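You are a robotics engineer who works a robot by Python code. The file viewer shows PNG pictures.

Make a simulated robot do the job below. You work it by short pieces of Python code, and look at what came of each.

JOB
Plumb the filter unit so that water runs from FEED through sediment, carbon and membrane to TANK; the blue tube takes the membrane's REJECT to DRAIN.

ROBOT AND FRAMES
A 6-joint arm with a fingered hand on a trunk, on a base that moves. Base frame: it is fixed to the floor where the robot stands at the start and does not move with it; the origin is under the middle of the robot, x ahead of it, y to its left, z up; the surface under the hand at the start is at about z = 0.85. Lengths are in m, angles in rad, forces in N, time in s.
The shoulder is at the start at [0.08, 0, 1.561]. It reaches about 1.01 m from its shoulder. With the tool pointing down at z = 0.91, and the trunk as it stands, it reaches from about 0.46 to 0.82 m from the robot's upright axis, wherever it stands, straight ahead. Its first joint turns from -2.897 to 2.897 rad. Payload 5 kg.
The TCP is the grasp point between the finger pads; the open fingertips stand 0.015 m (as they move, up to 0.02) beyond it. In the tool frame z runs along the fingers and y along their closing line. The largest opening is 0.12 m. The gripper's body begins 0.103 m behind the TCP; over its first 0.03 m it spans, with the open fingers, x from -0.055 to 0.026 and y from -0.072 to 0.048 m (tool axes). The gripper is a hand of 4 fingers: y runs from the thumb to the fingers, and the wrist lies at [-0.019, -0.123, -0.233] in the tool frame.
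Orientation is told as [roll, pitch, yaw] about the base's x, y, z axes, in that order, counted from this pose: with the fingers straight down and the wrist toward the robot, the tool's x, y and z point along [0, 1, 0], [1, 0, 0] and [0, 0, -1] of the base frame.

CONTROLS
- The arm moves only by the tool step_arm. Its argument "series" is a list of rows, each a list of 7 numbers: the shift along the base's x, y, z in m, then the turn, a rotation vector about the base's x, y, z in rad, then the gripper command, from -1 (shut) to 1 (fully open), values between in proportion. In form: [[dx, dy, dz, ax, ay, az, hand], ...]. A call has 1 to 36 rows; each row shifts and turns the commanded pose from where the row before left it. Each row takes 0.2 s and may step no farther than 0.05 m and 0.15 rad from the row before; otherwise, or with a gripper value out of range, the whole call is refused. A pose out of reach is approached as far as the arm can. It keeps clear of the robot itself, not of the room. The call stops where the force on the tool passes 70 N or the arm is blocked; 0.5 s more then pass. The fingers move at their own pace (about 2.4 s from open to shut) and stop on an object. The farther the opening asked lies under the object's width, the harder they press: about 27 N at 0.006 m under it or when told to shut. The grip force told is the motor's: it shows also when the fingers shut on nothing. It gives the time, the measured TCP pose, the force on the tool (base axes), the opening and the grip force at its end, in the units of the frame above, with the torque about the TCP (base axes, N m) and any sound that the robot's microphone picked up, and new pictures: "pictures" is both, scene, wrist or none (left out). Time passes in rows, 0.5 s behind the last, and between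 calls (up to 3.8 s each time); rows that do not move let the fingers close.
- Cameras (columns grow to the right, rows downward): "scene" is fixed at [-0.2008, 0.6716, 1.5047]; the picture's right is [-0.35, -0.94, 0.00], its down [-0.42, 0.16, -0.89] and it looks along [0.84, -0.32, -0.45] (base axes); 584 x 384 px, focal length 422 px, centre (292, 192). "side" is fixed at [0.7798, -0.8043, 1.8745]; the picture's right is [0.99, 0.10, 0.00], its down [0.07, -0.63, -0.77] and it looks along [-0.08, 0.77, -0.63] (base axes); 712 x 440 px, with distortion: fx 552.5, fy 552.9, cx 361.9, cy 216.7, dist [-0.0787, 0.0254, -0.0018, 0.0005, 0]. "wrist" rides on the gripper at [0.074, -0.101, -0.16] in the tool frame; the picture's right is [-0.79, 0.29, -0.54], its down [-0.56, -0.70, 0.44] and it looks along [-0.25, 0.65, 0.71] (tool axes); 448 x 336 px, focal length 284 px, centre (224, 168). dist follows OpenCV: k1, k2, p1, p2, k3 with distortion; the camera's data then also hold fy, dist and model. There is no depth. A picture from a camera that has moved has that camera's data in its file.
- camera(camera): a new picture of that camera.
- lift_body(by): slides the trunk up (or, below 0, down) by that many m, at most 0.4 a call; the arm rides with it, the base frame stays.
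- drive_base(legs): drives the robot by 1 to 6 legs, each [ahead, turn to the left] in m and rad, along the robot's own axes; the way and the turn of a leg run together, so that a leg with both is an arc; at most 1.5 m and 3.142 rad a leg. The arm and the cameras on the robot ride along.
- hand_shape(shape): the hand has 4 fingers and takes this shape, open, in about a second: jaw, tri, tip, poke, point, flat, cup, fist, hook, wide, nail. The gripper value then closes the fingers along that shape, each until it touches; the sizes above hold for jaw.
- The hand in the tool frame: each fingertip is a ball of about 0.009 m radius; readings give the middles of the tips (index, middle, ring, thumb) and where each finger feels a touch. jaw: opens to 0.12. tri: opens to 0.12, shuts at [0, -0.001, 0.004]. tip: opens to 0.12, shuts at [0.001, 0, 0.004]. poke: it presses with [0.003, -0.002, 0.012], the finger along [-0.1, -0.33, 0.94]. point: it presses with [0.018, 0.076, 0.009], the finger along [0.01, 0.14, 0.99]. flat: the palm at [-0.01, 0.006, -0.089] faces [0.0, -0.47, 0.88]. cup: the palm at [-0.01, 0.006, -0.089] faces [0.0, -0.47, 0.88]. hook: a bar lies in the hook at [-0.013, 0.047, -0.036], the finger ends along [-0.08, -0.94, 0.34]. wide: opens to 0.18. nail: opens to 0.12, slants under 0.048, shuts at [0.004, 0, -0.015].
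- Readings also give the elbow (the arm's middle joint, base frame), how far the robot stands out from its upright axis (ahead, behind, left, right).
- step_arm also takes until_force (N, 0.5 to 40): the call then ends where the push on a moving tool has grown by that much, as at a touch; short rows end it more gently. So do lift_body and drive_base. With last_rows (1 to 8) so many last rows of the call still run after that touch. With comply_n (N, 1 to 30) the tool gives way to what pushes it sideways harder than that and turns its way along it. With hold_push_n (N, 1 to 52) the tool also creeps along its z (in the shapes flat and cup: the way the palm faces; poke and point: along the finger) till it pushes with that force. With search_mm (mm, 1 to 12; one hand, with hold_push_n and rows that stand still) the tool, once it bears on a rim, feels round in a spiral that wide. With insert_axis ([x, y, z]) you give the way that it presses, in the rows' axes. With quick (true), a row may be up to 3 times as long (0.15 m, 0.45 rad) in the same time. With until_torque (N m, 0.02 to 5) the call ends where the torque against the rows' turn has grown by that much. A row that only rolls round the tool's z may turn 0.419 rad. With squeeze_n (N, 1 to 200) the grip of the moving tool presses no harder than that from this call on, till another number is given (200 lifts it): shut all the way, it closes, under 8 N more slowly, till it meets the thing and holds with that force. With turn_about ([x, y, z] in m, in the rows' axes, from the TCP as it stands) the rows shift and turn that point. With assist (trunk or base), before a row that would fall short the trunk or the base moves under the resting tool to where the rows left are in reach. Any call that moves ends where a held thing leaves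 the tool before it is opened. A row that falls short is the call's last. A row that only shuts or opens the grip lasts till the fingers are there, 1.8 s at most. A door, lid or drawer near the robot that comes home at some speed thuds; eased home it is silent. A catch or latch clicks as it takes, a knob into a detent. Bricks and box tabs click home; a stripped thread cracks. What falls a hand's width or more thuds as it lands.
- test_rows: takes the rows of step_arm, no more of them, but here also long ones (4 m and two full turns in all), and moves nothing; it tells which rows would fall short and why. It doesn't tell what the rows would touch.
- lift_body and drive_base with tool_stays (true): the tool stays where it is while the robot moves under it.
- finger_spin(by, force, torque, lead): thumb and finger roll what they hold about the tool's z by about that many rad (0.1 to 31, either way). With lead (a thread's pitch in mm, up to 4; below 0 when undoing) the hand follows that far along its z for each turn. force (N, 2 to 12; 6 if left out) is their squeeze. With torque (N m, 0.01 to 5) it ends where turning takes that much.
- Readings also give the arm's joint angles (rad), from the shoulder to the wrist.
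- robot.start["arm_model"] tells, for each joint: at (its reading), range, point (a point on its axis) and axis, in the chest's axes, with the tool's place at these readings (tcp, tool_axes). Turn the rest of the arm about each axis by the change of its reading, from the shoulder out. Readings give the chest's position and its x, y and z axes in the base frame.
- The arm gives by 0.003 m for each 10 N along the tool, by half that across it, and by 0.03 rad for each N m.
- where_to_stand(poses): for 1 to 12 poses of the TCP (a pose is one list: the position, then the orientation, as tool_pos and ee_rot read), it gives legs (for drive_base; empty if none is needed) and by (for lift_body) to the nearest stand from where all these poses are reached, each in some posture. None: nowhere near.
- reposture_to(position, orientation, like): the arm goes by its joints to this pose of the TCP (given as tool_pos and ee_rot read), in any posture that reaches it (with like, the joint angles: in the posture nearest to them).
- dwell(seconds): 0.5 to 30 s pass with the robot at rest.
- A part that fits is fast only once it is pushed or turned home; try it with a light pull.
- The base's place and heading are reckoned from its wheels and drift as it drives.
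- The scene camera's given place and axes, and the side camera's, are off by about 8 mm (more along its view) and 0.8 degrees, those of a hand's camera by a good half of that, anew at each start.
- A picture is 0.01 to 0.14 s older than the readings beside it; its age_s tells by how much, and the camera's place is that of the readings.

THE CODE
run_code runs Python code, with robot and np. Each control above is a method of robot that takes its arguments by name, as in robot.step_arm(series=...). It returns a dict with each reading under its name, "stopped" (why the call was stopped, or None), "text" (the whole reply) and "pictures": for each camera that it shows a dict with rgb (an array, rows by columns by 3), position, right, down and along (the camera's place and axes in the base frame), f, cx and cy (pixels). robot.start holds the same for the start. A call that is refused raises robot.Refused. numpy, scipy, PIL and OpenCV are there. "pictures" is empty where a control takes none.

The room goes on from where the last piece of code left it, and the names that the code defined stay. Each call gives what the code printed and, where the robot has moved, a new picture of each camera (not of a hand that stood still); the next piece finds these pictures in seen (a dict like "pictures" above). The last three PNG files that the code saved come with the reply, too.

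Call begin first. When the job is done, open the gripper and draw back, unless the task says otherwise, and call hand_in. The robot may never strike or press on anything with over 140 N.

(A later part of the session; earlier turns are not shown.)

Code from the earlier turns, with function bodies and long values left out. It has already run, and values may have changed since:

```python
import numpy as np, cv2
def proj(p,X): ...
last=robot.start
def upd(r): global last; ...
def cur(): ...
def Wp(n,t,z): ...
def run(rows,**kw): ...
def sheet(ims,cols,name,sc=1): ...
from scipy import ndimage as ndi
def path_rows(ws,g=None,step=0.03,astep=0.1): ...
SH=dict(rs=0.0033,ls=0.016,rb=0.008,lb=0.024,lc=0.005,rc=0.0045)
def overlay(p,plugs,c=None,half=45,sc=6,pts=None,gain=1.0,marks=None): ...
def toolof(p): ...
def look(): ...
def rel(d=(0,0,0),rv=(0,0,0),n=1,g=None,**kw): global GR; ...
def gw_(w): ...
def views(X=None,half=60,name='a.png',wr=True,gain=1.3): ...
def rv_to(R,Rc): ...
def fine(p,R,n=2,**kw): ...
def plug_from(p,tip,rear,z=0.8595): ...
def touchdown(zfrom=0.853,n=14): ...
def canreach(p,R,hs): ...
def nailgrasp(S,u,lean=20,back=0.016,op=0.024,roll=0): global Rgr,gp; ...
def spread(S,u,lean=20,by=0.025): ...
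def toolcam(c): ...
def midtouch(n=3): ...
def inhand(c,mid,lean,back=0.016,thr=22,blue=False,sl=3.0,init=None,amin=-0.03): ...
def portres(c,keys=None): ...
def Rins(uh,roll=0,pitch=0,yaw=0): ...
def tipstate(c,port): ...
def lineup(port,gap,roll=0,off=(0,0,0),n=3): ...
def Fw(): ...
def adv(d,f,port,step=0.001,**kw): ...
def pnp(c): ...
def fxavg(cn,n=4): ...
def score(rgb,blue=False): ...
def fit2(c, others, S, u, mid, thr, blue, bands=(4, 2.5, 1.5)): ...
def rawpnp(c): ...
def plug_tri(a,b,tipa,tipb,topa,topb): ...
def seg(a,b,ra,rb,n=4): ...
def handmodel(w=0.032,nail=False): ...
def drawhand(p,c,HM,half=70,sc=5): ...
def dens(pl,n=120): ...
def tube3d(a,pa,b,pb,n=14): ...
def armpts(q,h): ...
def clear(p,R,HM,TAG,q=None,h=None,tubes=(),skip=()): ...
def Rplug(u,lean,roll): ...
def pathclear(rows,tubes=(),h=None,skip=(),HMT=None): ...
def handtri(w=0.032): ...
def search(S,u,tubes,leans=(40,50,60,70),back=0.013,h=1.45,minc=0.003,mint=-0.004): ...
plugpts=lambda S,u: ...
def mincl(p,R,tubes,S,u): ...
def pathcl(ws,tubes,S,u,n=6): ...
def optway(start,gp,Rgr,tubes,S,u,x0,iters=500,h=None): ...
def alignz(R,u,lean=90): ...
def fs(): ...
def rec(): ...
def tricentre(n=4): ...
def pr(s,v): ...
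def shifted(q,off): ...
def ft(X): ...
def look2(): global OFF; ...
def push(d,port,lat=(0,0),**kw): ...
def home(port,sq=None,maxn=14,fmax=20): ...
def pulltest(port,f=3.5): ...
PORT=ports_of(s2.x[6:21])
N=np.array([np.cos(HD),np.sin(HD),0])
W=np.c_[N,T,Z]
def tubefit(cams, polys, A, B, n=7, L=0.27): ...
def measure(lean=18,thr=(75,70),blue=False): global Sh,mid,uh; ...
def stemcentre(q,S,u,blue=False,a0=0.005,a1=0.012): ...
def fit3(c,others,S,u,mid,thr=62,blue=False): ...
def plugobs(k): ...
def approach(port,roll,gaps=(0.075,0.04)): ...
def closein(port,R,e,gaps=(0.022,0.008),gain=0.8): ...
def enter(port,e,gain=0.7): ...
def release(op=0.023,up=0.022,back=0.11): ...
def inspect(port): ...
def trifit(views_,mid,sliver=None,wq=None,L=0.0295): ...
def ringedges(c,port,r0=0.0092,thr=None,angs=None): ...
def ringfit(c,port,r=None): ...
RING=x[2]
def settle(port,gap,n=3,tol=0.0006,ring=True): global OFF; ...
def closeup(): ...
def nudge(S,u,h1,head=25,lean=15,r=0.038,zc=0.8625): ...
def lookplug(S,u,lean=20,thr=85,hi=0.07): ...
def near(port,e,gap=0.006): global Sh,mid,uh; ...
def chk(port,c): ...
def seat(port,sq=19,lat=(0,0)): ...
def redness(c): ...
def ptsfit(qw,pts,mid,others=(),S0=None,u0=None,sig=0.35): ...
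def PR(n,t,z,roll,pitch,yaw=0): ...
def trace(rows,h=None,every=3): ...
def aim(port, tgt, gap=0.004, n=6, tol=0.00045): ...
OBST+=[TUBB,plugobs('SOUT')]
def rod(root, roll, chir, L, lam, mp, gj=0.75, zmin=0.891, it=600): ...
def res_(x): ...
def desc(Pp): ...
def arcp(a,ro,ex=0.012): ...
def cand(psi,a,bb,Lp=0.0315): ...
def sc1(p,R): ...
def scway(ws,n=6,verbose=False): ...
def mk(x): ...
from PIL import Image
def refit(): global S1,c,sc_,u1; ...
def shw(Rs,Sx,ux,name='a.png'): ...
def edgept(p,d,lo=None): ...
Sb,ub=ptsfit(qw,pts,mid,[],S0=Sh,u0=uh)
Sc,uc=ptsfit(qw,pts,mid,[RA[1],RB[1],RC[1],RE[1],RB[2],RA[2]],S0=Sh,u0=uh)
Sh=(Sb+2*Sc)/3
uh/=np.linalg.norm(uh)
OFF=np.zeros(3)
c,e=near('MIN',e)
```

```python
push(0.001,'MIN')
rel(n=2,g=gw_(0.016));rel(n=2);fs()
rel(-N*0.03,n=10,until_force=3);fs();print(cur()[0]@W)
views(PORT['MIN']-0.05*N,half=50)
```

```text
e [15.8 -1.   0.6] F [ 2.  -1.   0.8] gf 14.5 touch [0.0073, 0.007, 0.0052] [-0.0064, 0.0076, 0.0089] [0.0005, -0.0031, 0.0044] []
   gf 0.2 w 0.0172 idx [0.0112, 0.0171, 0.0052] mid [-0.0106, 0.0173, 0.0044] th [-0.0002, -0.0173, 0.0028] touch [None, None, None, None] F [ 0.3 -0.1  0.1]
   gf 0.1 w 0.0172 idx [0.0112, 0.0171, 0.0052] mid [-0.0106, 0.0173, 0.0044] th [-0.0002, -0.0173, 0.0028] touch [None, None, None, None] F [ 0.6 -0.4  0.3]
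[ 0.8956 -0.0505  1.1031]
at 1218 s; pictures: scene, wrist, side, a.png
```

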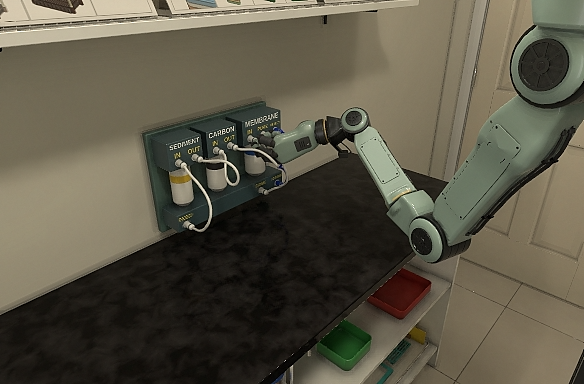

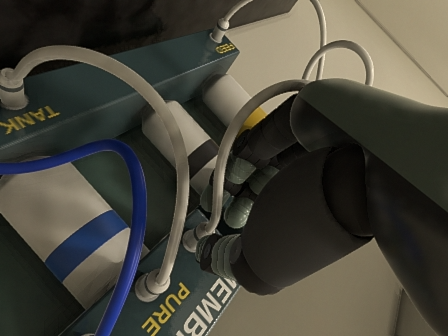

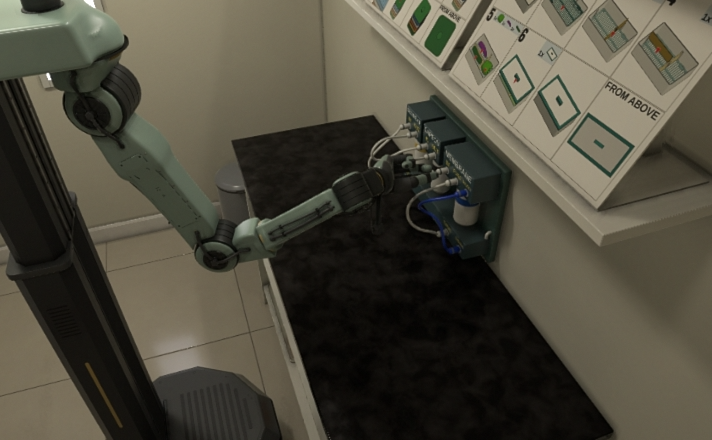

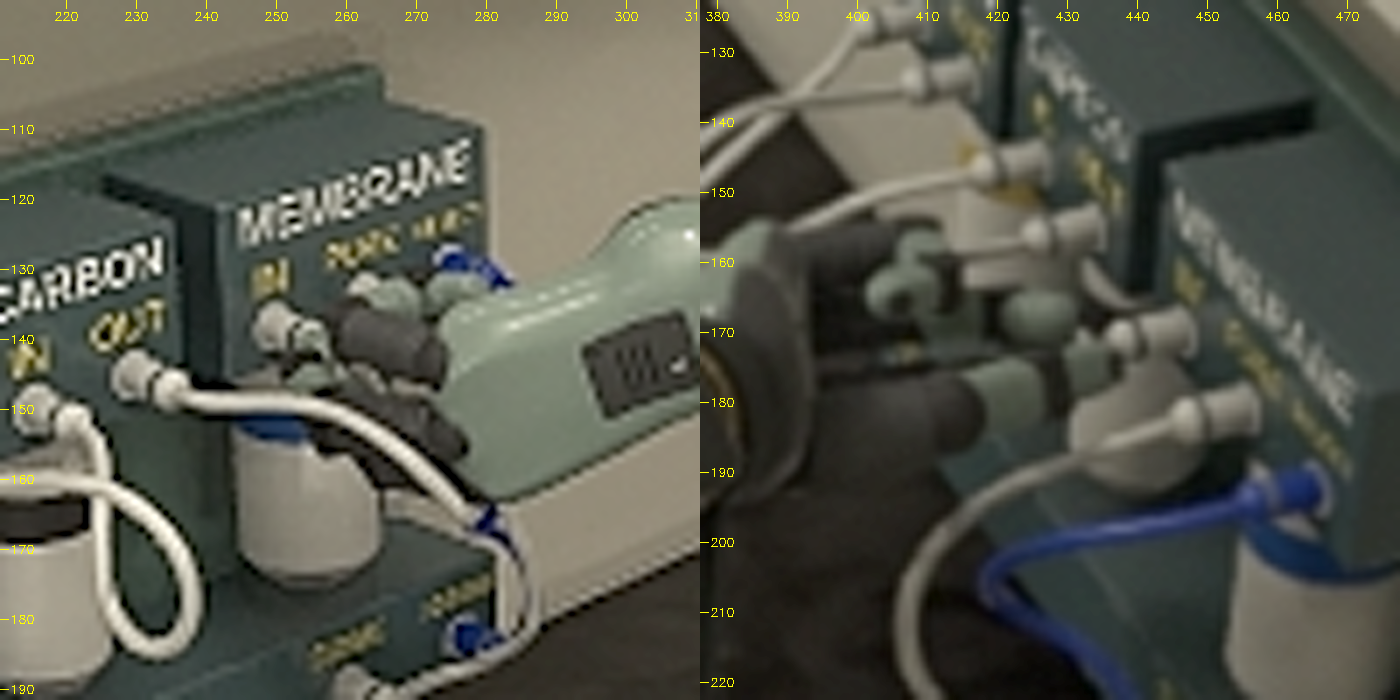

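```python
rel(Wp(-0.04,0,0.025),n=8,until_force=3);fs()
if not last['stopped']: rel(Wp(-0.07,0.0,0.02),n=8,until_force=3);fs()
print(cur()[0]@W)
views(Wp(0.9,0,1.05),half=90)
```

```text
gf 0.0 w 0.0172 idx [0.0112, 0.0171, 0.0052] mid [-0.0106, 0.0173, 0.0044] th [-0.0002, -0.0173, 0.0028] touch [None, None, None, None] F [-0.2  1.  -0.4]
   gf 0.0 w 0.0172 idx [0.0112, 0.0171, 0.0052] mid [-0.0106, 0.0173, 0.0044] th [-0.0002, -0.0173, 0.0028] touch [None, None, None, None] F [ 0.3 -0.6 -0.5]
[ 0.7865 -0.0505  1.1468]
at 1224 s; pictures: scene, wrist, side, a.png
```

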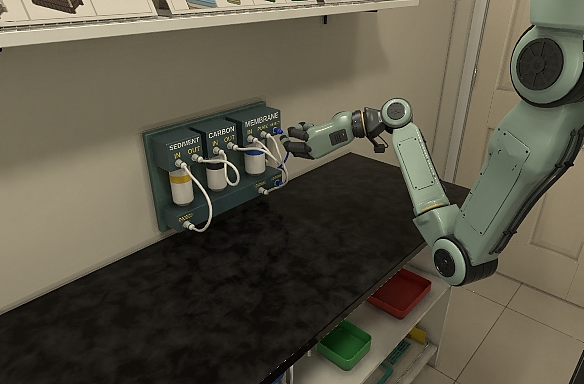

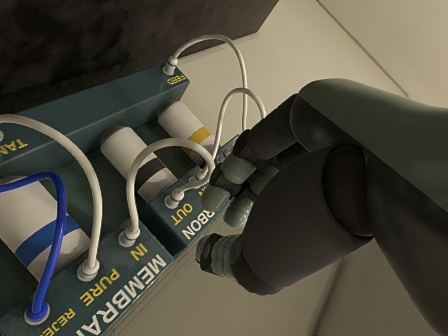

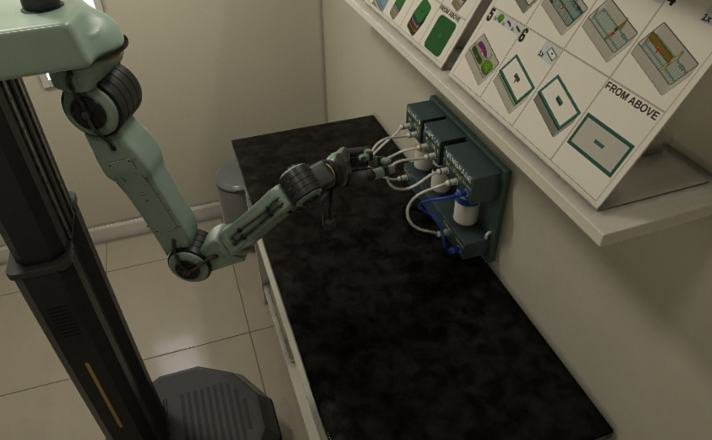

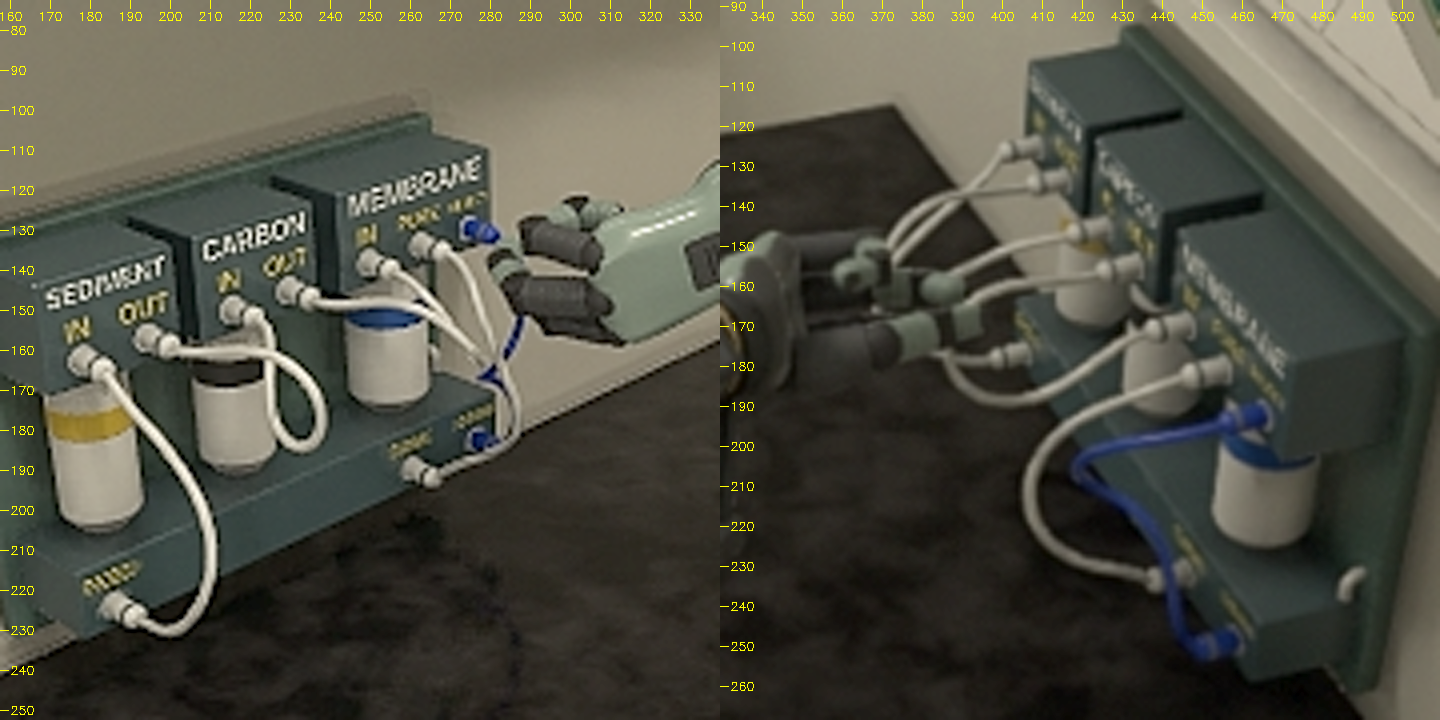

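```python
HM,TAG=handtri(0.018)
TUBC2=np.array([Wp(n_,t_,z_) for n_ in np.linspace(0.79,0.92,8) for t_ in (0.026,-0.01,-0.047) for z_ in (1.1,1.06,1.02)])
OB2=list(OBST)+[TUBC2]
wi=[PR(0.76,-0.05,1.16,-190,0,0),PR(0.76,0.09,1.16,-185,0,5),PR(0.76,0.22,1.16,-180,0,10)]
rows=path_rows(wi,step=0.02);print(pathclear(rows,OB2));trace(rows,every=3)
```

```text
rows 16 env 0.157 heads:mid@0 tube 0.029 idx@0 margin 0.26 [-0.18  0.05  2.25  0.79 -0.96 -2.09]
True
0 [ 0.773 -0.05   1.153] [ 0.46  0.13  2.23  1.05 -1.38 -2.42] dq 0.07
3 [ 0.76 -0.01  1.16] [ 0.39  0.07  2.28  1.08 -1.31 -2.34] dq 0.05
6 [0.76 0.05 1.16] [ 0.25  0.04  2.3   1.01 -1.23 -2.28] dq 0.05
9 [0.76  0.109 1.16 ] [ 0.1   0.03  2.3   0.94 -1.14 -2.22] dq 0.05
12 [0.76  0.164 1.16 ] [-0.04  0.03  2.28  0.87 -1.05 -2.16] dq 0.05
15 [0.76 0.22 1.16] [-0.18  0.05  2.25  0.79 -0.96 -2.09] dq 0.04
at 1224 s; pictures: none, as the robot has not moved
```

```python
INS=[look()]
for w in wi:
    run(path_rows([w],step=0.02));upd(robot.dwell(seconds=0.6));INS.append(look())
sheet([q['rgb'] if False else np.array(Image.fromarray(q['rgb']).resize((672,504),Image.LANCZOS)) for q in INS],2,'a.png')
for i,q in enumerate(INS):
    print(i,{k:np.round(proj(q,PORT[k])).astype(int).tolist() for k in PORT})
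print(last['text'])
```

```text
0 {'FEED': [168, 70], 'SIN': [238, 146], 'SOUT': [222, 160], 'CIN': [195, 182], 'COUT': [171, 201], 'MIN': [127, 238], 'PURE': [87, 270], 'REJ': [37, 312], 'TANK': [-8, 135], 'DRAIN': [-95, 167]}
1 {'FEED': [125, 68], 'SIN': [204, 137], 'SOUT': [190, 152], 'CIN': [166, 178], 'COUT': [146, 201], 'MIN': [107, 243], 'PURE': [72, 281], 'REJ': [30, 328], 'TANK': [-51, 163], 'DRAIN': [-138, 210]}
2 {'FEED': [26, 117], 'SIN': [141, 197], 'SOUT': [120, 223], 'CIN': [83, 271], 'COUT': [48, 315], 'MIN': [-25, 408], 'PURE': [-100, 505], 'REJ': [-213, 648], 'TANK': [-351, 338], 'DRAIN': [-652, 514]}
3 {'FEED': [-132, 220], 'SIN': [62, 310], 'SOUT': [26, 367], 'CIN': [-50, 484], 'COUT': [-135, 617], 'MIN': [-389, 1012], 'PURE': [-851, 1733], 'REJ': [-3169, 5343], 'TANK': [-2700, 1897], 'DRAIN': [5925, -3734]}
time: 1230.2
tool_pos: [0.5975, 0.5196, 1.1601]
ee_rot: [-1.499, -0.002, 2.163]
wrist_force: [0.2, -0.4, 0.3]
mean force: [-0.06, 0.05, -0.05]
torque: [-0.03, -0.03, -0.02]
width: 0.0171
gripper_force: 0.0
shape: tri
fingertips: [[0.0112, 0.0171, 0.0052], [-0.0106, 0.0173, 0.0044], [-0.0327, -0.0087, -0.0647], [-0.0002, -0.0173, 0.0028]]
joint angles: [-0.183, 0.051, 0.0, 2.248, 0.784, -0.965, -2.082]
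elbow: [0.248, 0.1235, 0.9987]
trunk travel left (down, up): [-0.682, 0.158]
robot x, y, heading: [0.1189, 0.063, 0.433]
stands out: [0.643, 0.296, 0.338, 0.338]
chest position: [0.1258, 0.0585, 1.4035]
chest axes: [[0.9073, 0.4204, 0.0], [-0.4204, 0.9073, 0.0], [0.0, 0.0, 1.0]]
at 1230 s; pictures: scene, wrist, side, a.png
```

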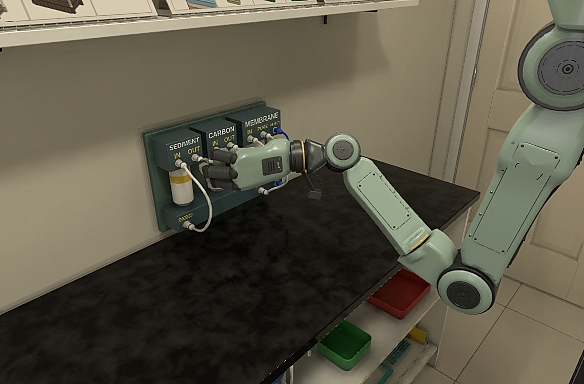

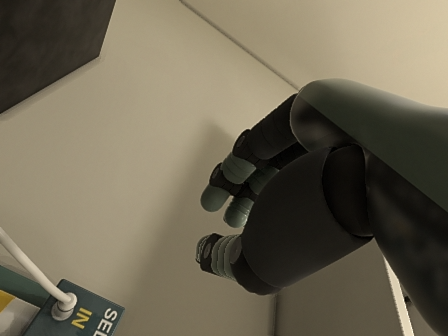

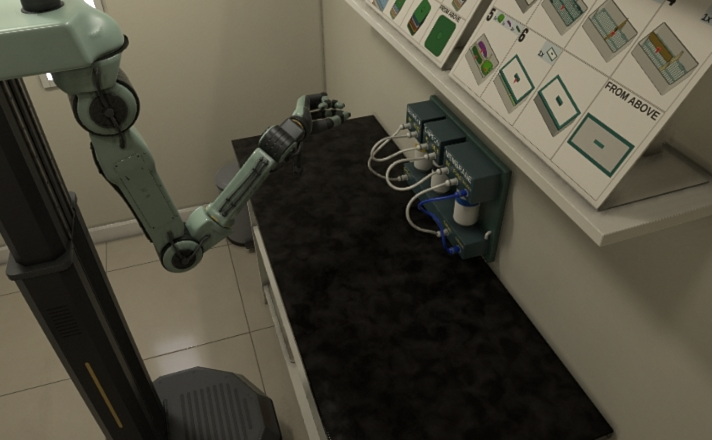

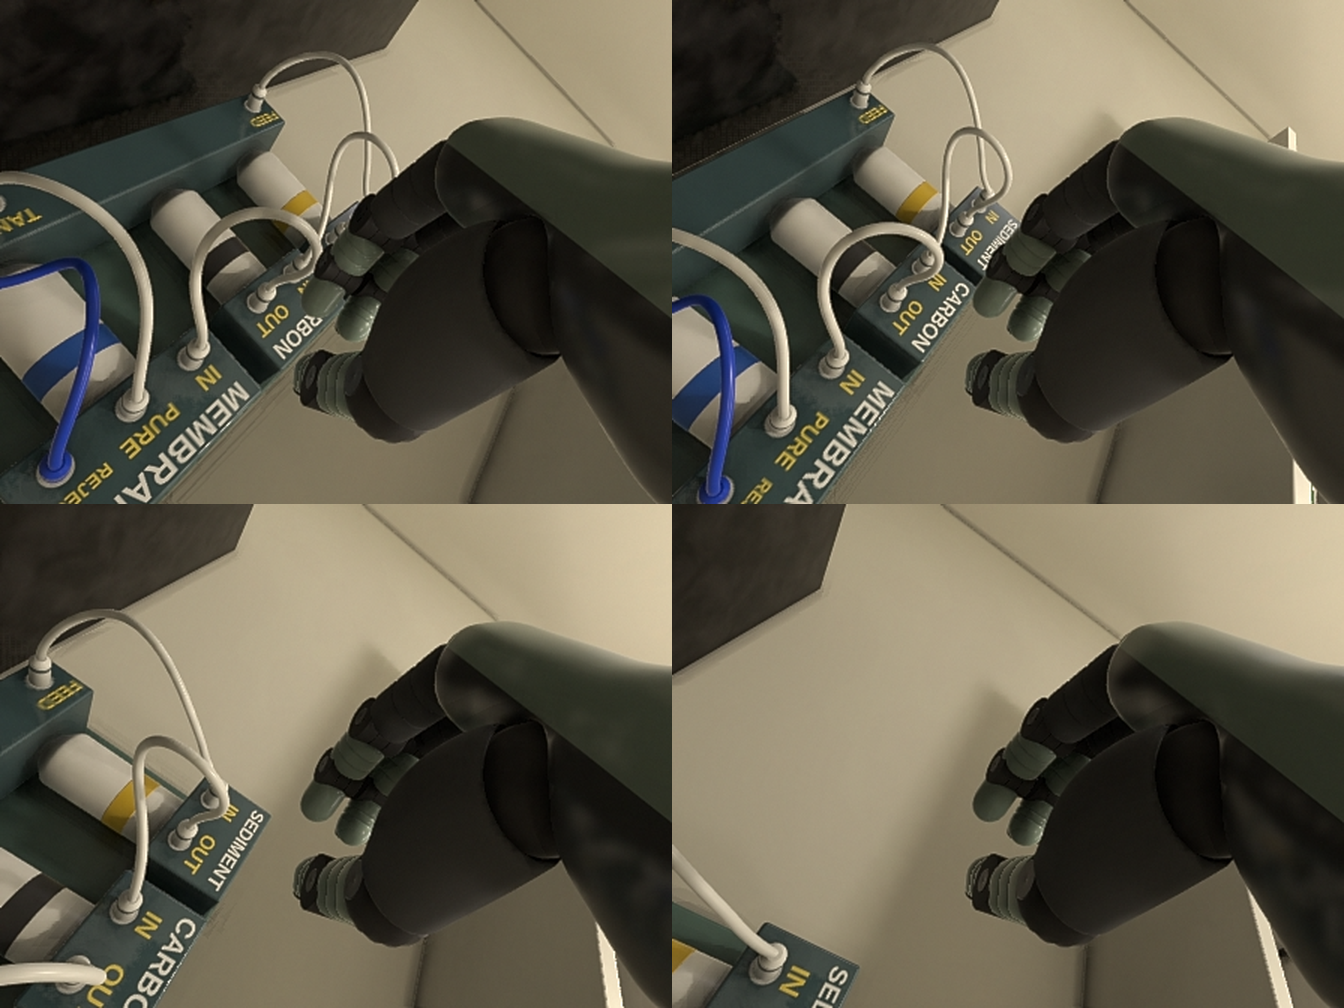

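```python
sd=fxavg('side',6)
ks=list(PORT)
sheet([overlay(sd,[(PORT[k],N)],c=proj(sd,PORT[k]-0.012*N),half=12,sc=12,gain=1.5) for k in ks],5,'a.png');print(ks)
vw={'FEED':2,'SIN':3,'SOUT':2,'CIN':2,'COUT':0,'MIN':1,'PURE':1,'REJ':0}
sheet([overlay(INS[i],[(PORT[k],N)],c=np.clip(proj(INS[i],PORT[k]-0.012*N),22,[425,313]),half=22,sc=8,gain=1.3) for k,i in vw.items()],4,'b.png')
```

```text
['FEED', 'SIN', 'SOUT', 'CIN', 'COUT', 'MIN', 'PURE', 'REJ', 'TANK', 'DRAIN']
at 1230 s; pictures: a.png, b.png
```

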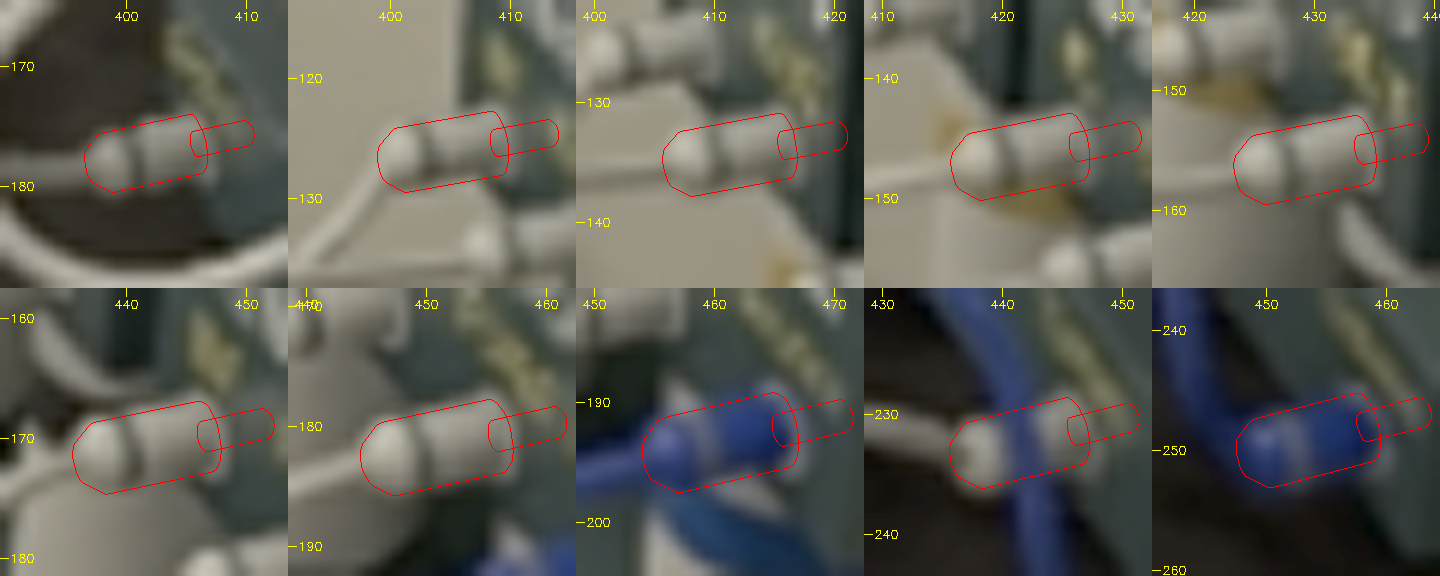

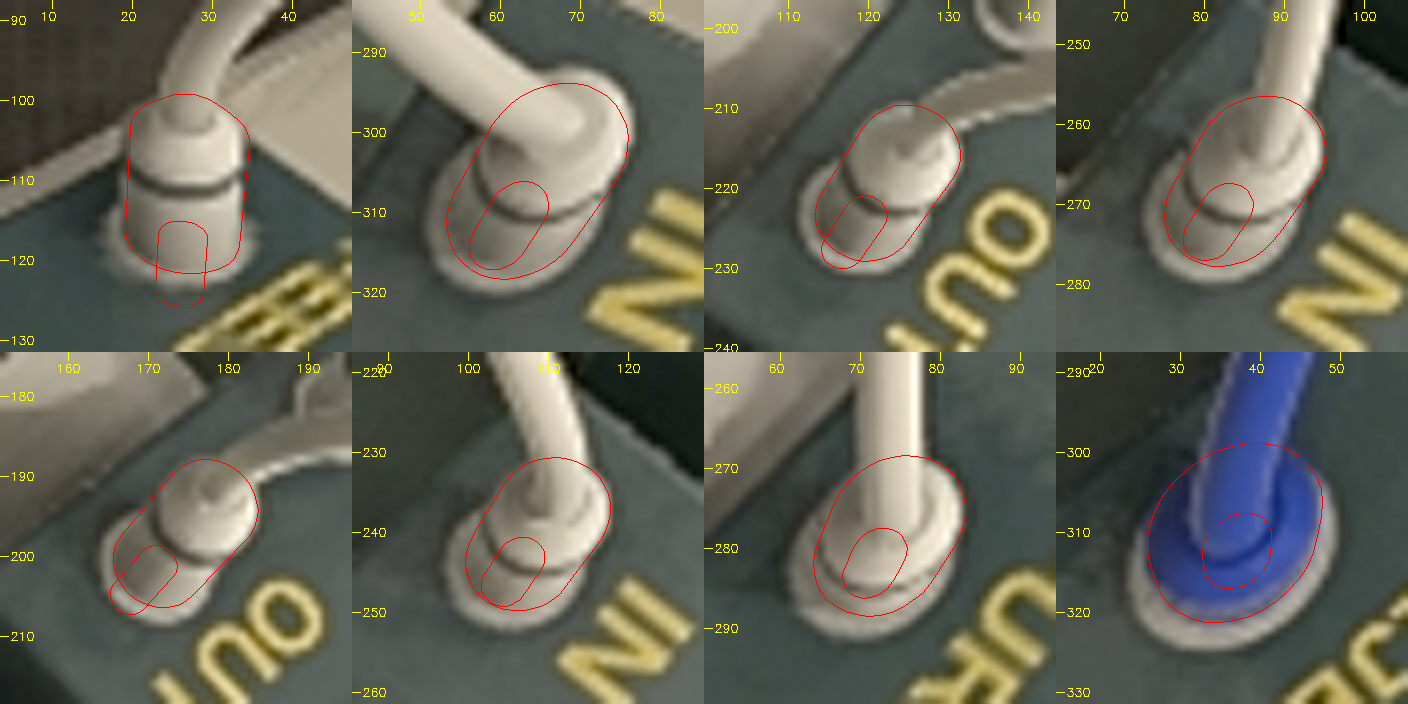

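```python
rows=path_rows([PR(0.76,0.17,1.16,-180,0,-5)],step=0.02);print(pathclear(rows,OB2))
run(rows);upd(robot.dwell(seconds=1));q1=look()
rows=path_rows([PR(0.78,0.19,1.17,-215,10,-10)],step=0.02);ok=pathclear(rows,OB2);print(ok)
if ok: run(rows)
upd(robot.dwell(seconds=1));q2=look()
ims=[]
for q in (INS[1],INS[2],q1,q2):
    for k in ('SIN','SOUT'):
        ims.append(overlay(q,[(PORT[k],N)],c=np.clip(proj(q,PORT[k]-0.012*N),22,[425,313]),half=22,sc=8,gain=1.3))
sheet(ims,4,'b.png')
```

```text
rows 3 env 0.169 heads:mid@2 tube 0.072 th@2 margin 0.24 [-0.23 -0.02  2.33  0.43 -0.84 -1.84]
True
  rows 7 env 0.147 heads:mid@6 tube 0.074 th@0 margin 0.21 [-0.41  0.33  2.29 -0.03 -1.59 -1.94]
True
at 1235 s; pictures: scene, wrist, side, b.png
```

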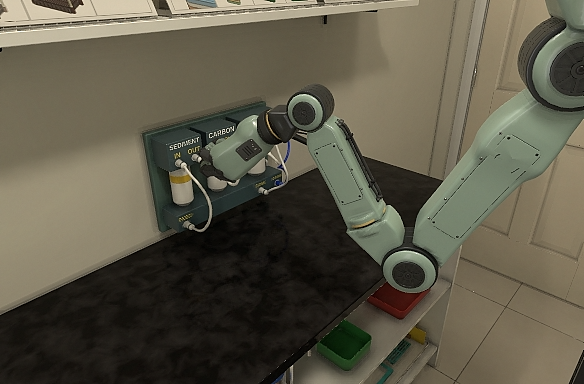

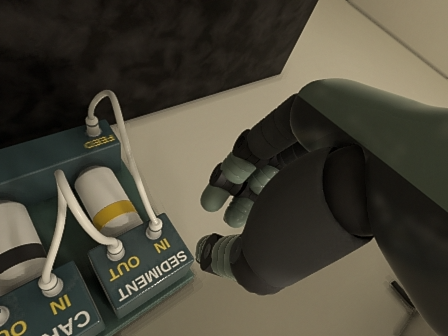

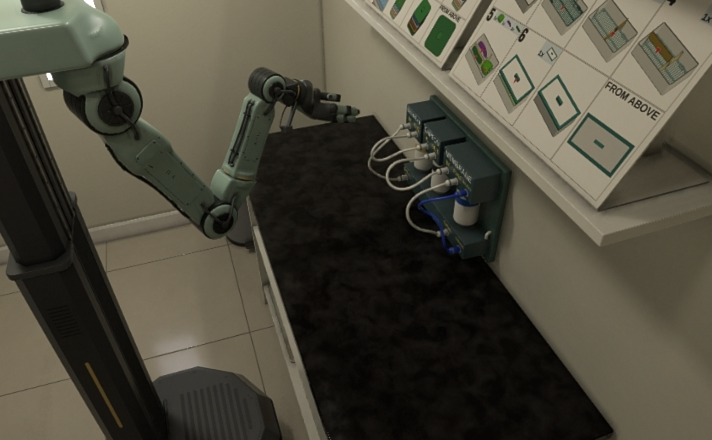

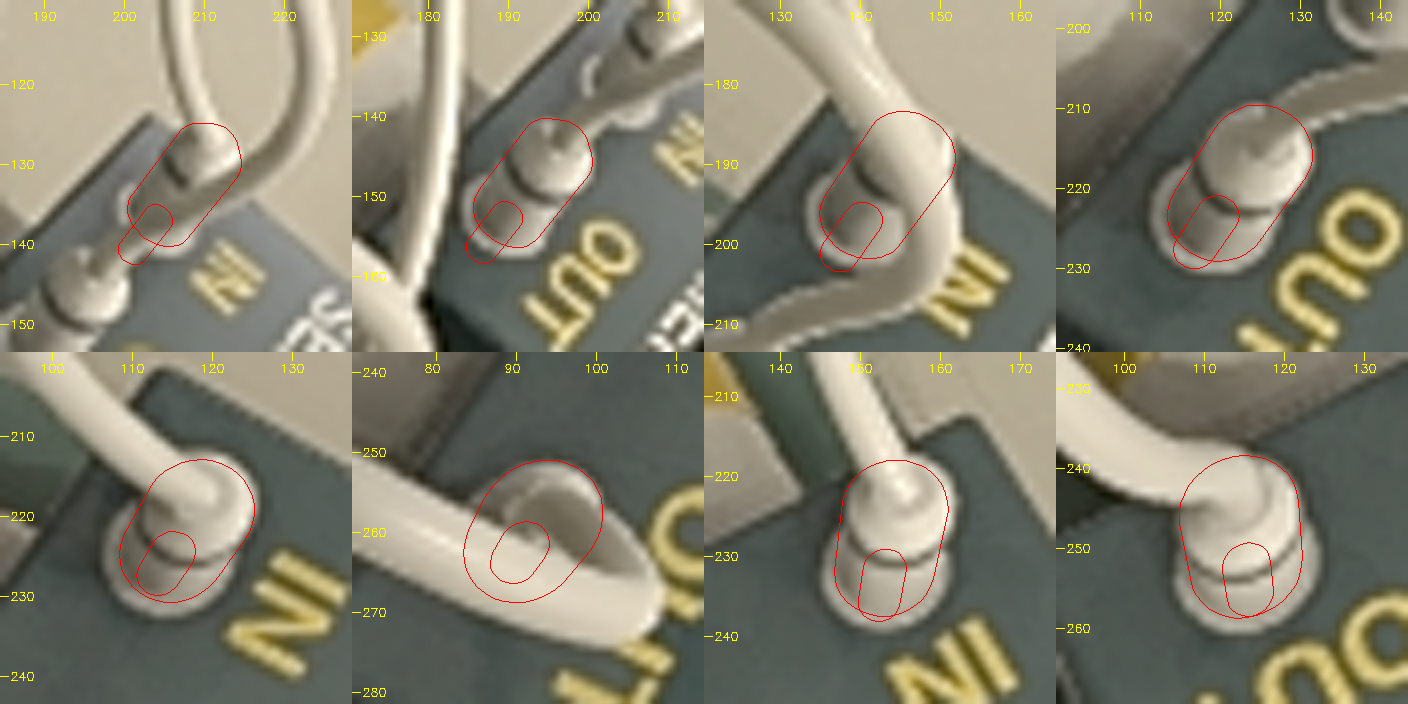

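```python
print(SH)
from PIL import Image
ims=[]
for q in (INS[3],q1,q2):
    ims.append(overlay(q,[],c=np.clip(proj(q,PORT['SIN']-0.012*N),20,[425,315]),half=20,sc=12,gain=1.2))
for q,k in ((INS[2],'CIN'),(INS[2],'SOUT'),(q2,'SOUT')):
    ims.append(overlay(q,[],c=np.clip(proj(q,PORT[k]-0.012*N),20,[425,315]),half=20,sc=12,gain=1.2))
sheet(ims,3,'b.png')
```

```text
{'rs': 0.0032, 'ls': 0.015, 'rb': 0.0075, 'lb': 0.024, 'lc': 0.004, 'rc': 0.0046}
at 1235 s; pictures: b.png
```

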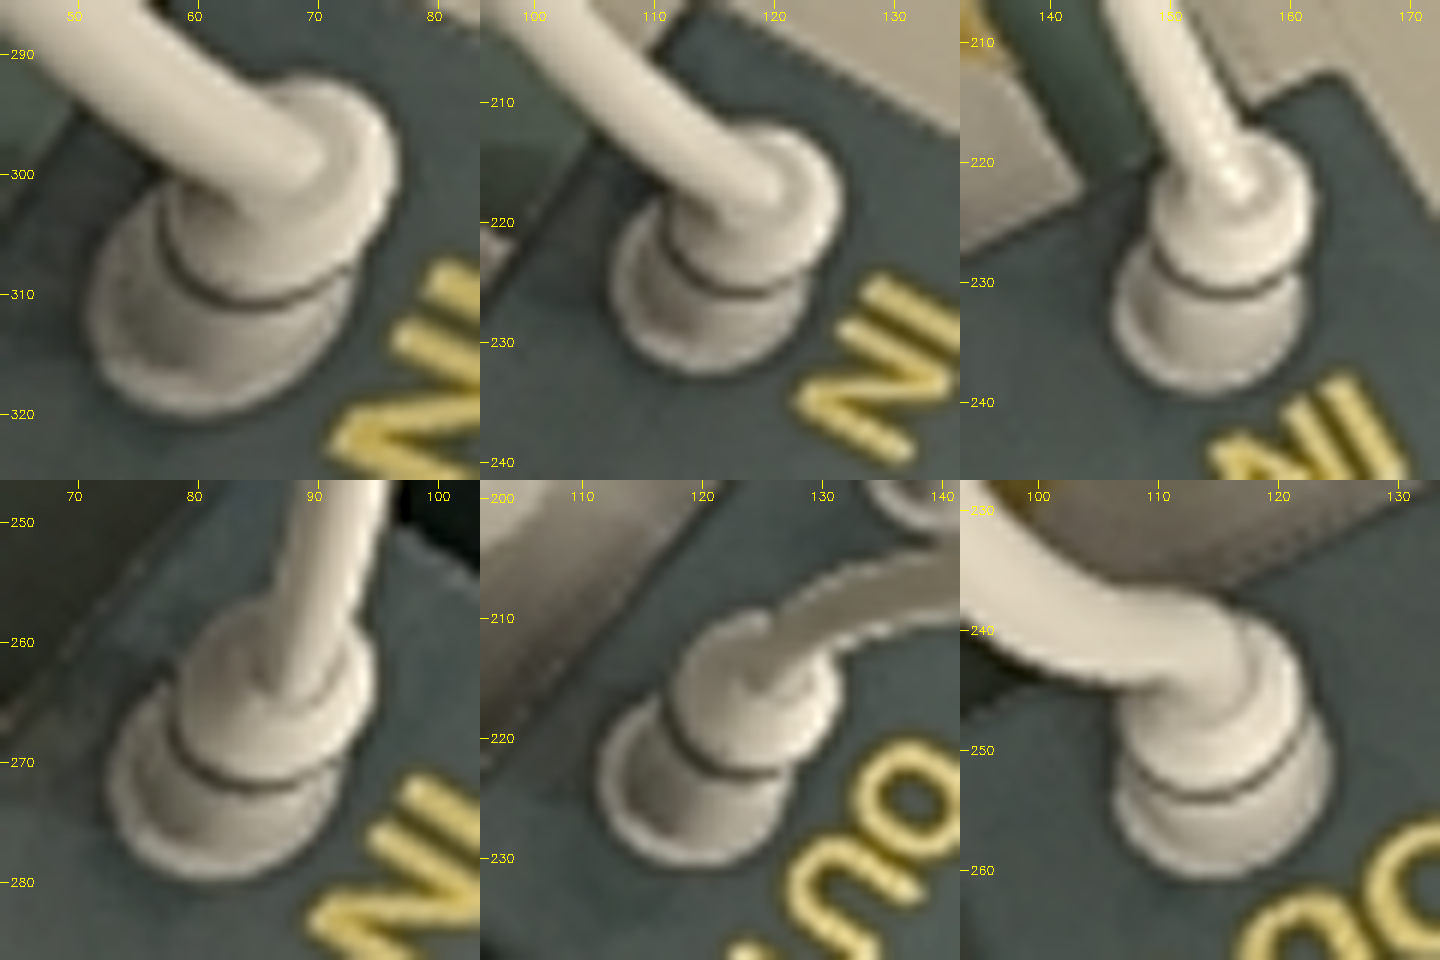

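```python
sd=fxavg('side',10)
def bandpos(q,k,blue=False):
    P=PORT[k];v=q['position']-P;v=v-(v@N)*N;v/=np.linalg.norm(v);w=np.cross(N,v)
    s=np.linspace(0.008,0.024,161);g=q['rgb'].astype(float)
    g=(g[...,2]-g[...,0]) if blue else g.mean(2)
    pr=0
    for a in np.linspace(-0.6,0.6,7):
        X=P-s[:,None]*N+0.0075*(np.cos(a)*v+np.sin(a)*w);uv=proj(q,X);pr=pr+ndi.map_coordinates(g,[uv[:,1],uv[:,0]],order=3)/7
    m=(s>0.011)&(s<0.0215);return s[m][pr[m].argmin()]*1e3
print('side ',{k:round(bandpos(sd,k,k in('REJ','DRAIN')),1) for k in PORT})
for nm,q,kk in (('I0',INS[0],['FEED','COUT','MIN','PURE']),('I1',INS[1],['FEED','SIN','SOUT','COUT','MIN','PURE']),('I2',INS[2],['FEED','SOUT','CIN']),('I3',INS[3],['SIN']),('q1',q1,['SIN']),('q2',q2,['FEED','SIN','SOUT','CIN'])):
    print(nm,{k:round(bandpos(q,k),1) for k in kk})
```

```text
side  {'FEED': np.float64(18.7), 'SIN': np.float64(19.5), 'SOUT': np.float64(18.9), 'CIN': np.float64(19.1), 'COUT': np.float64(19.7), 'MIN': np.float64(19.6), 'PURE': np.float64(19.5), 'REJ': np.float64(19.6), 'TANK': np.float64(15.0), 'DRAIN': np.float64(19.1)}
I0 {'FEED': np.float64(18.4), 'COUT': np.float64(18.8), 'MIN': np.float64(19.6), 'PURE': np.float64(18.3)}
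I1 {'FEED': np.float64(18.8), 'SIN': np.float64(19.4), 'SOUT': np.float64(18.0), 'COUT': np.float64(18.2), 'MIN': np.float64(19.1), 'PURE': np.float64(17.0)}
I2 {'FEED': np.float64(19.3), 'SOUT': np.float64(18.1), 'CIN': np.float64(20.4)}
I3 {'SIN': np.float64(11.1)}
q1 {'SIN': np.float64(21.4)}
q2 {'FEED': np.float64(19.1), 'SIN': np.float64(21.3), 'SOUT': np.float64(17.8), 'CIN': np.float64(19.7)}
at 1235 s; pictures: none, as the robot has not moved
```

```python
wi=[PR(0.75,0.10,1.16,-190,5,0),PR(0.72,-0.06,1.08,-185,15,-5),PR(0.72,-0.17,1.03,-190,15,-10)]
rows=path_rows(wi,step=0.02);ok=pathclear(rows,OB2);print(ok);trace(rows,every=4)
print(robot.test_rows(series=[list(map(float,r)) for r in rows[:36]])['text'][:400])
```

```text
rows 22 env 0.153 heads:mid@0 tube 0.041 mid@10 margin 0.16 [ 0.73  0.05  2.07  1.07 -1.48 -2.44]
True
0 [0.774 0.172 1.168] [-0.34  0.27  2.34  0.09 -1.53 -1.93] dq 0.12
4 [0.75 0.1  1.16] [ 0.04  0.05  2.4   0.69 -1.25 -2.05] dq 0.16
8 [0.738 0.036 1.128] [ 0.24 -0.    2.38  0.84 -1.31 -2.11] dq 0.05
12 [ 0.726 -0.028  1.096] [ 0.43 -0.02  2.32  0.97 -1.39 -2.17] dq 0.05
16 [ 0.72  -0.091  1.066] [ 0.58  0.    2.22  1.04 -1.45 -2.27] dq 0.04
20 [ 0.72  -0.154  1.037] [ 0.7   0.04  2.11  1.07 -1.48 -2.41] dq 0.03
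21 [ 0.72 -0.17  1.03] [ 0.73  0.05  2.07  1.07 -1.48 -2.44] dq 0.03
every row is in reach
fingertips at the last pose, as now bent (base frame): [[0.723, 0.162, 1.015], [0.728, 0.167, 1.036], [0.677, 0.134, 1.083], [0.734, 0.132, 1.032]]
at 1235 s; pictures: scene, wrist, side
```

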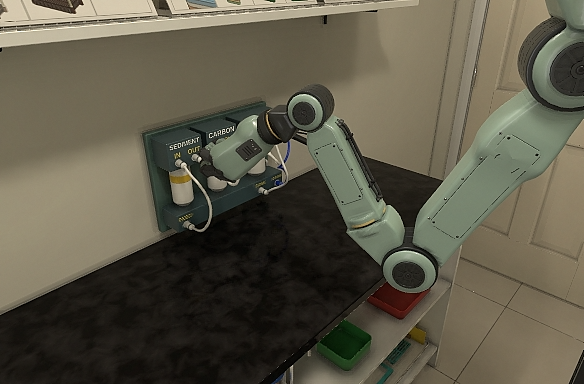

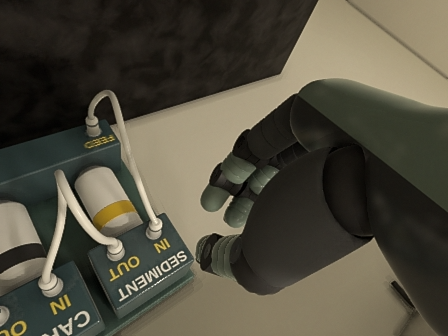

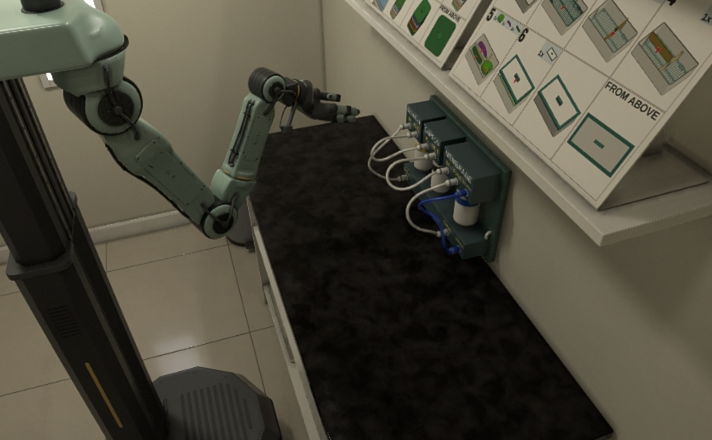

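```python
run(rows);upd(robot.dwell(seconds=1));q3=look();fs()
kk=['TANK','DRAIN','PURE','REJ']
print({k:np.round(proj(q3,PORT[k])) for k in PORT})
sheet([overlay(q3,[(PORT[k],N)],c=np.clip(proj(q3,PORT[k]-0.012*N),22,[425,313]),half=22,sc=8,gain=1.3) for k in kk],4,'b.png')
Image.fromarray(q3['rgb']).resize((1120,840),Image.LANCZOS).save('a.png')
```

```text
gf 0.1 w 0.0171 idx [0.0112, 0.0171, 0.0052] mid [-0.0106, 0.0173, 0.0044] th [-0.0002, -0.0173, 0.0028] touch [None, None, None, None] F [-0.1 -0.  -0.2]
{'FEED': array([239.,  95.]), 'SIN': array([314., 136.]), 'SOUT': array([307., 152.]), 'CIN': array([295., 178.]), 'COUT': array([286., 198.]), 'MIN': array([269., 233.]), 'PURE': array([256., 262.]), 'REJ': array([241., 294.]), 'TANK': array([163., 192.]), 'DRAIN': array([134., 229.])}
at 1241 s; pictures: scene, wrist, side, b.png, a.png
```

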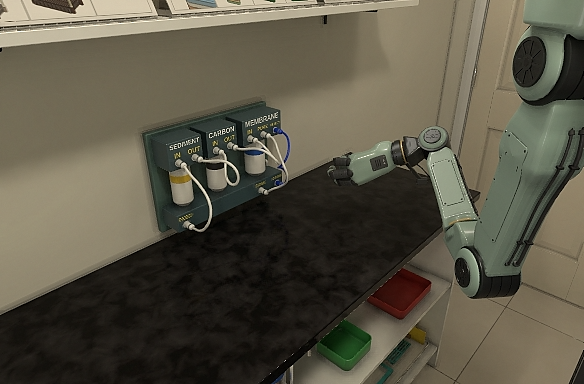

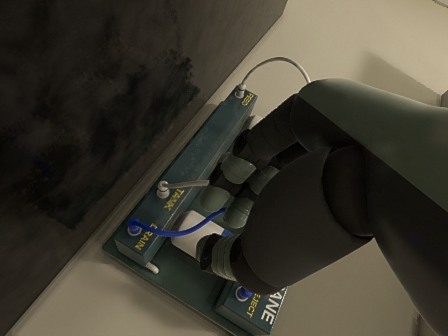

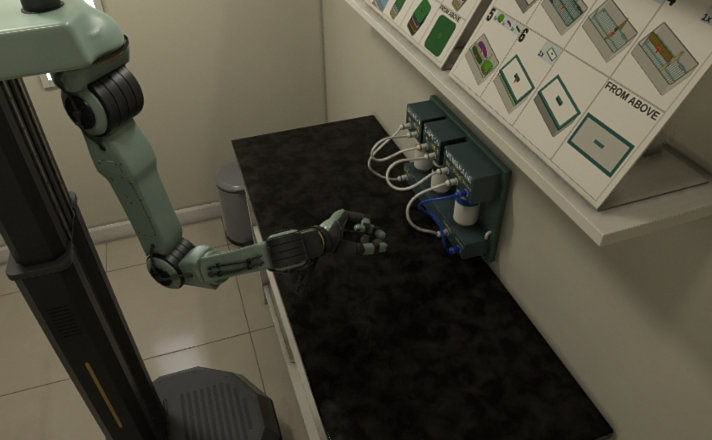

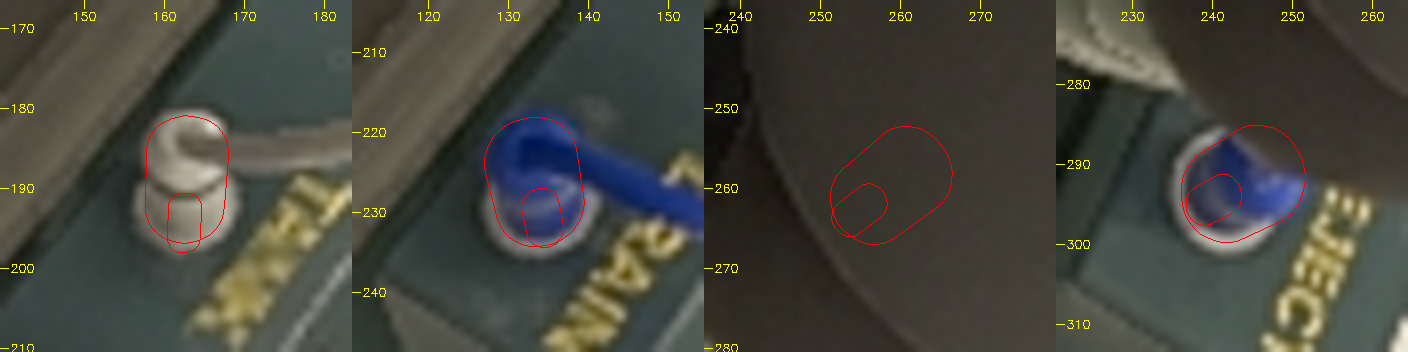

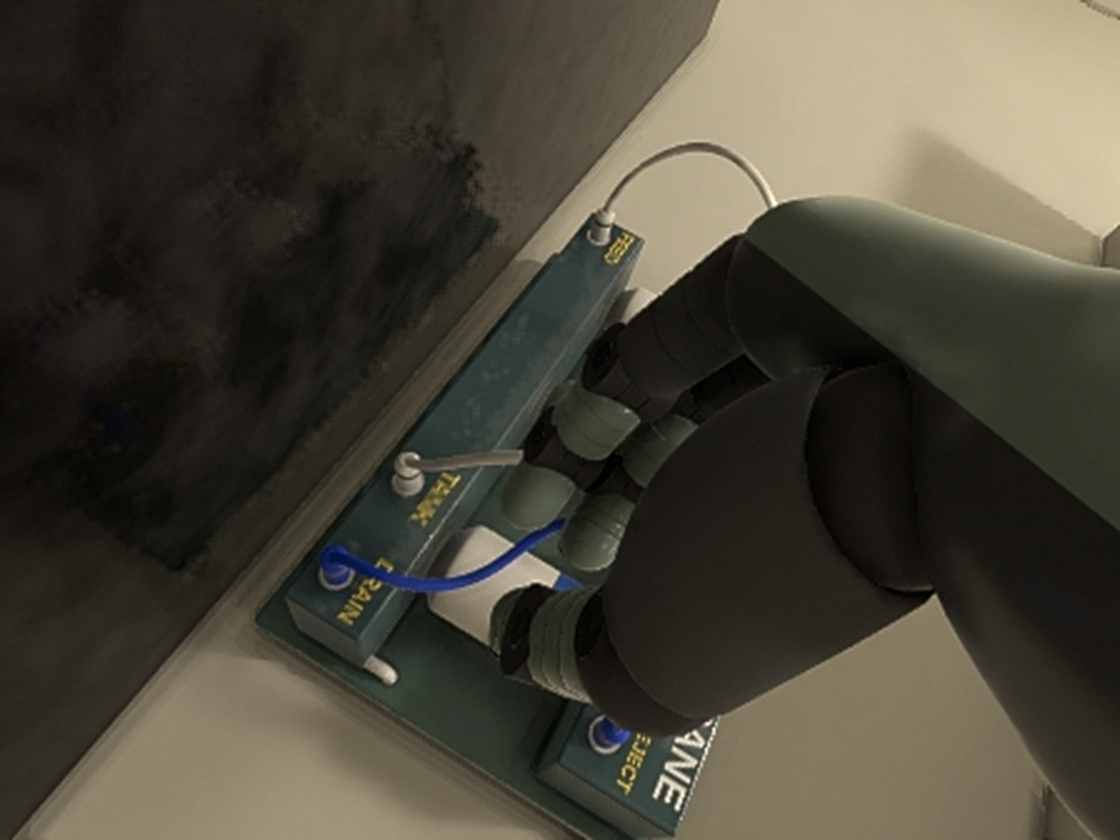

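```python
rows=path_rows([PR(0.68,-0.22,1.08,-180,25,-10)],step=0.02);ok=pathclear(rows,OB2);print(ok)
if ok: run(rows)
rel(n=3,g=1,squeeze_n=200)
r=upd(robot.lift_body(by=0.10));print(r['stopped'])
upd(robot.dwell(seconds=10));fs();print(cur()[0]@W)
sd=fxavg('side',6);sc_=fxavg('scene',4)
sheet([overlay(sd,[(PORT[k],N)],c=proj(sd,PORT[k]-0.012*N),half=12,sc=12,gain=1.5) for k in PORT],5,'b.png')
print({k:round(float(bandpos(sd,k,k in('REJ','DRAIN'))),1) for k in PORT})
views(Wp(0.9,0.02,1.04),half=90)
```

```text
rows 5 env 0.166 table:idx@0 tube 0.114 mid@0 margin 0.28 [ 0.89  0.19  2.12  1.17 -1.72 -2.09]
True
None
   gf 0.0 w 0.1188 idx [0.0102, 0.0694, 0.0037] mid [-0.0108, 0.0696, 0.0055] th [0.0006, -0.0705, 0.002] touch [None, None, None, None] F [-0.  0.  0.]
[ 0.6805 -0.222   1.1806]
{'FEED': 18.8, 'SIN': 19.5, 'SOUT': 18.9, 'CIN': 19.1, 'COUT': 19.7, 'MIN': 19.6, 'PURE': 19.5, 'REJ': 19.5, 'TANK': 14.8, 'DRAIN': 19.1}
at 1257 s; pictures: scene, wrist, side, b.png, a.png
```

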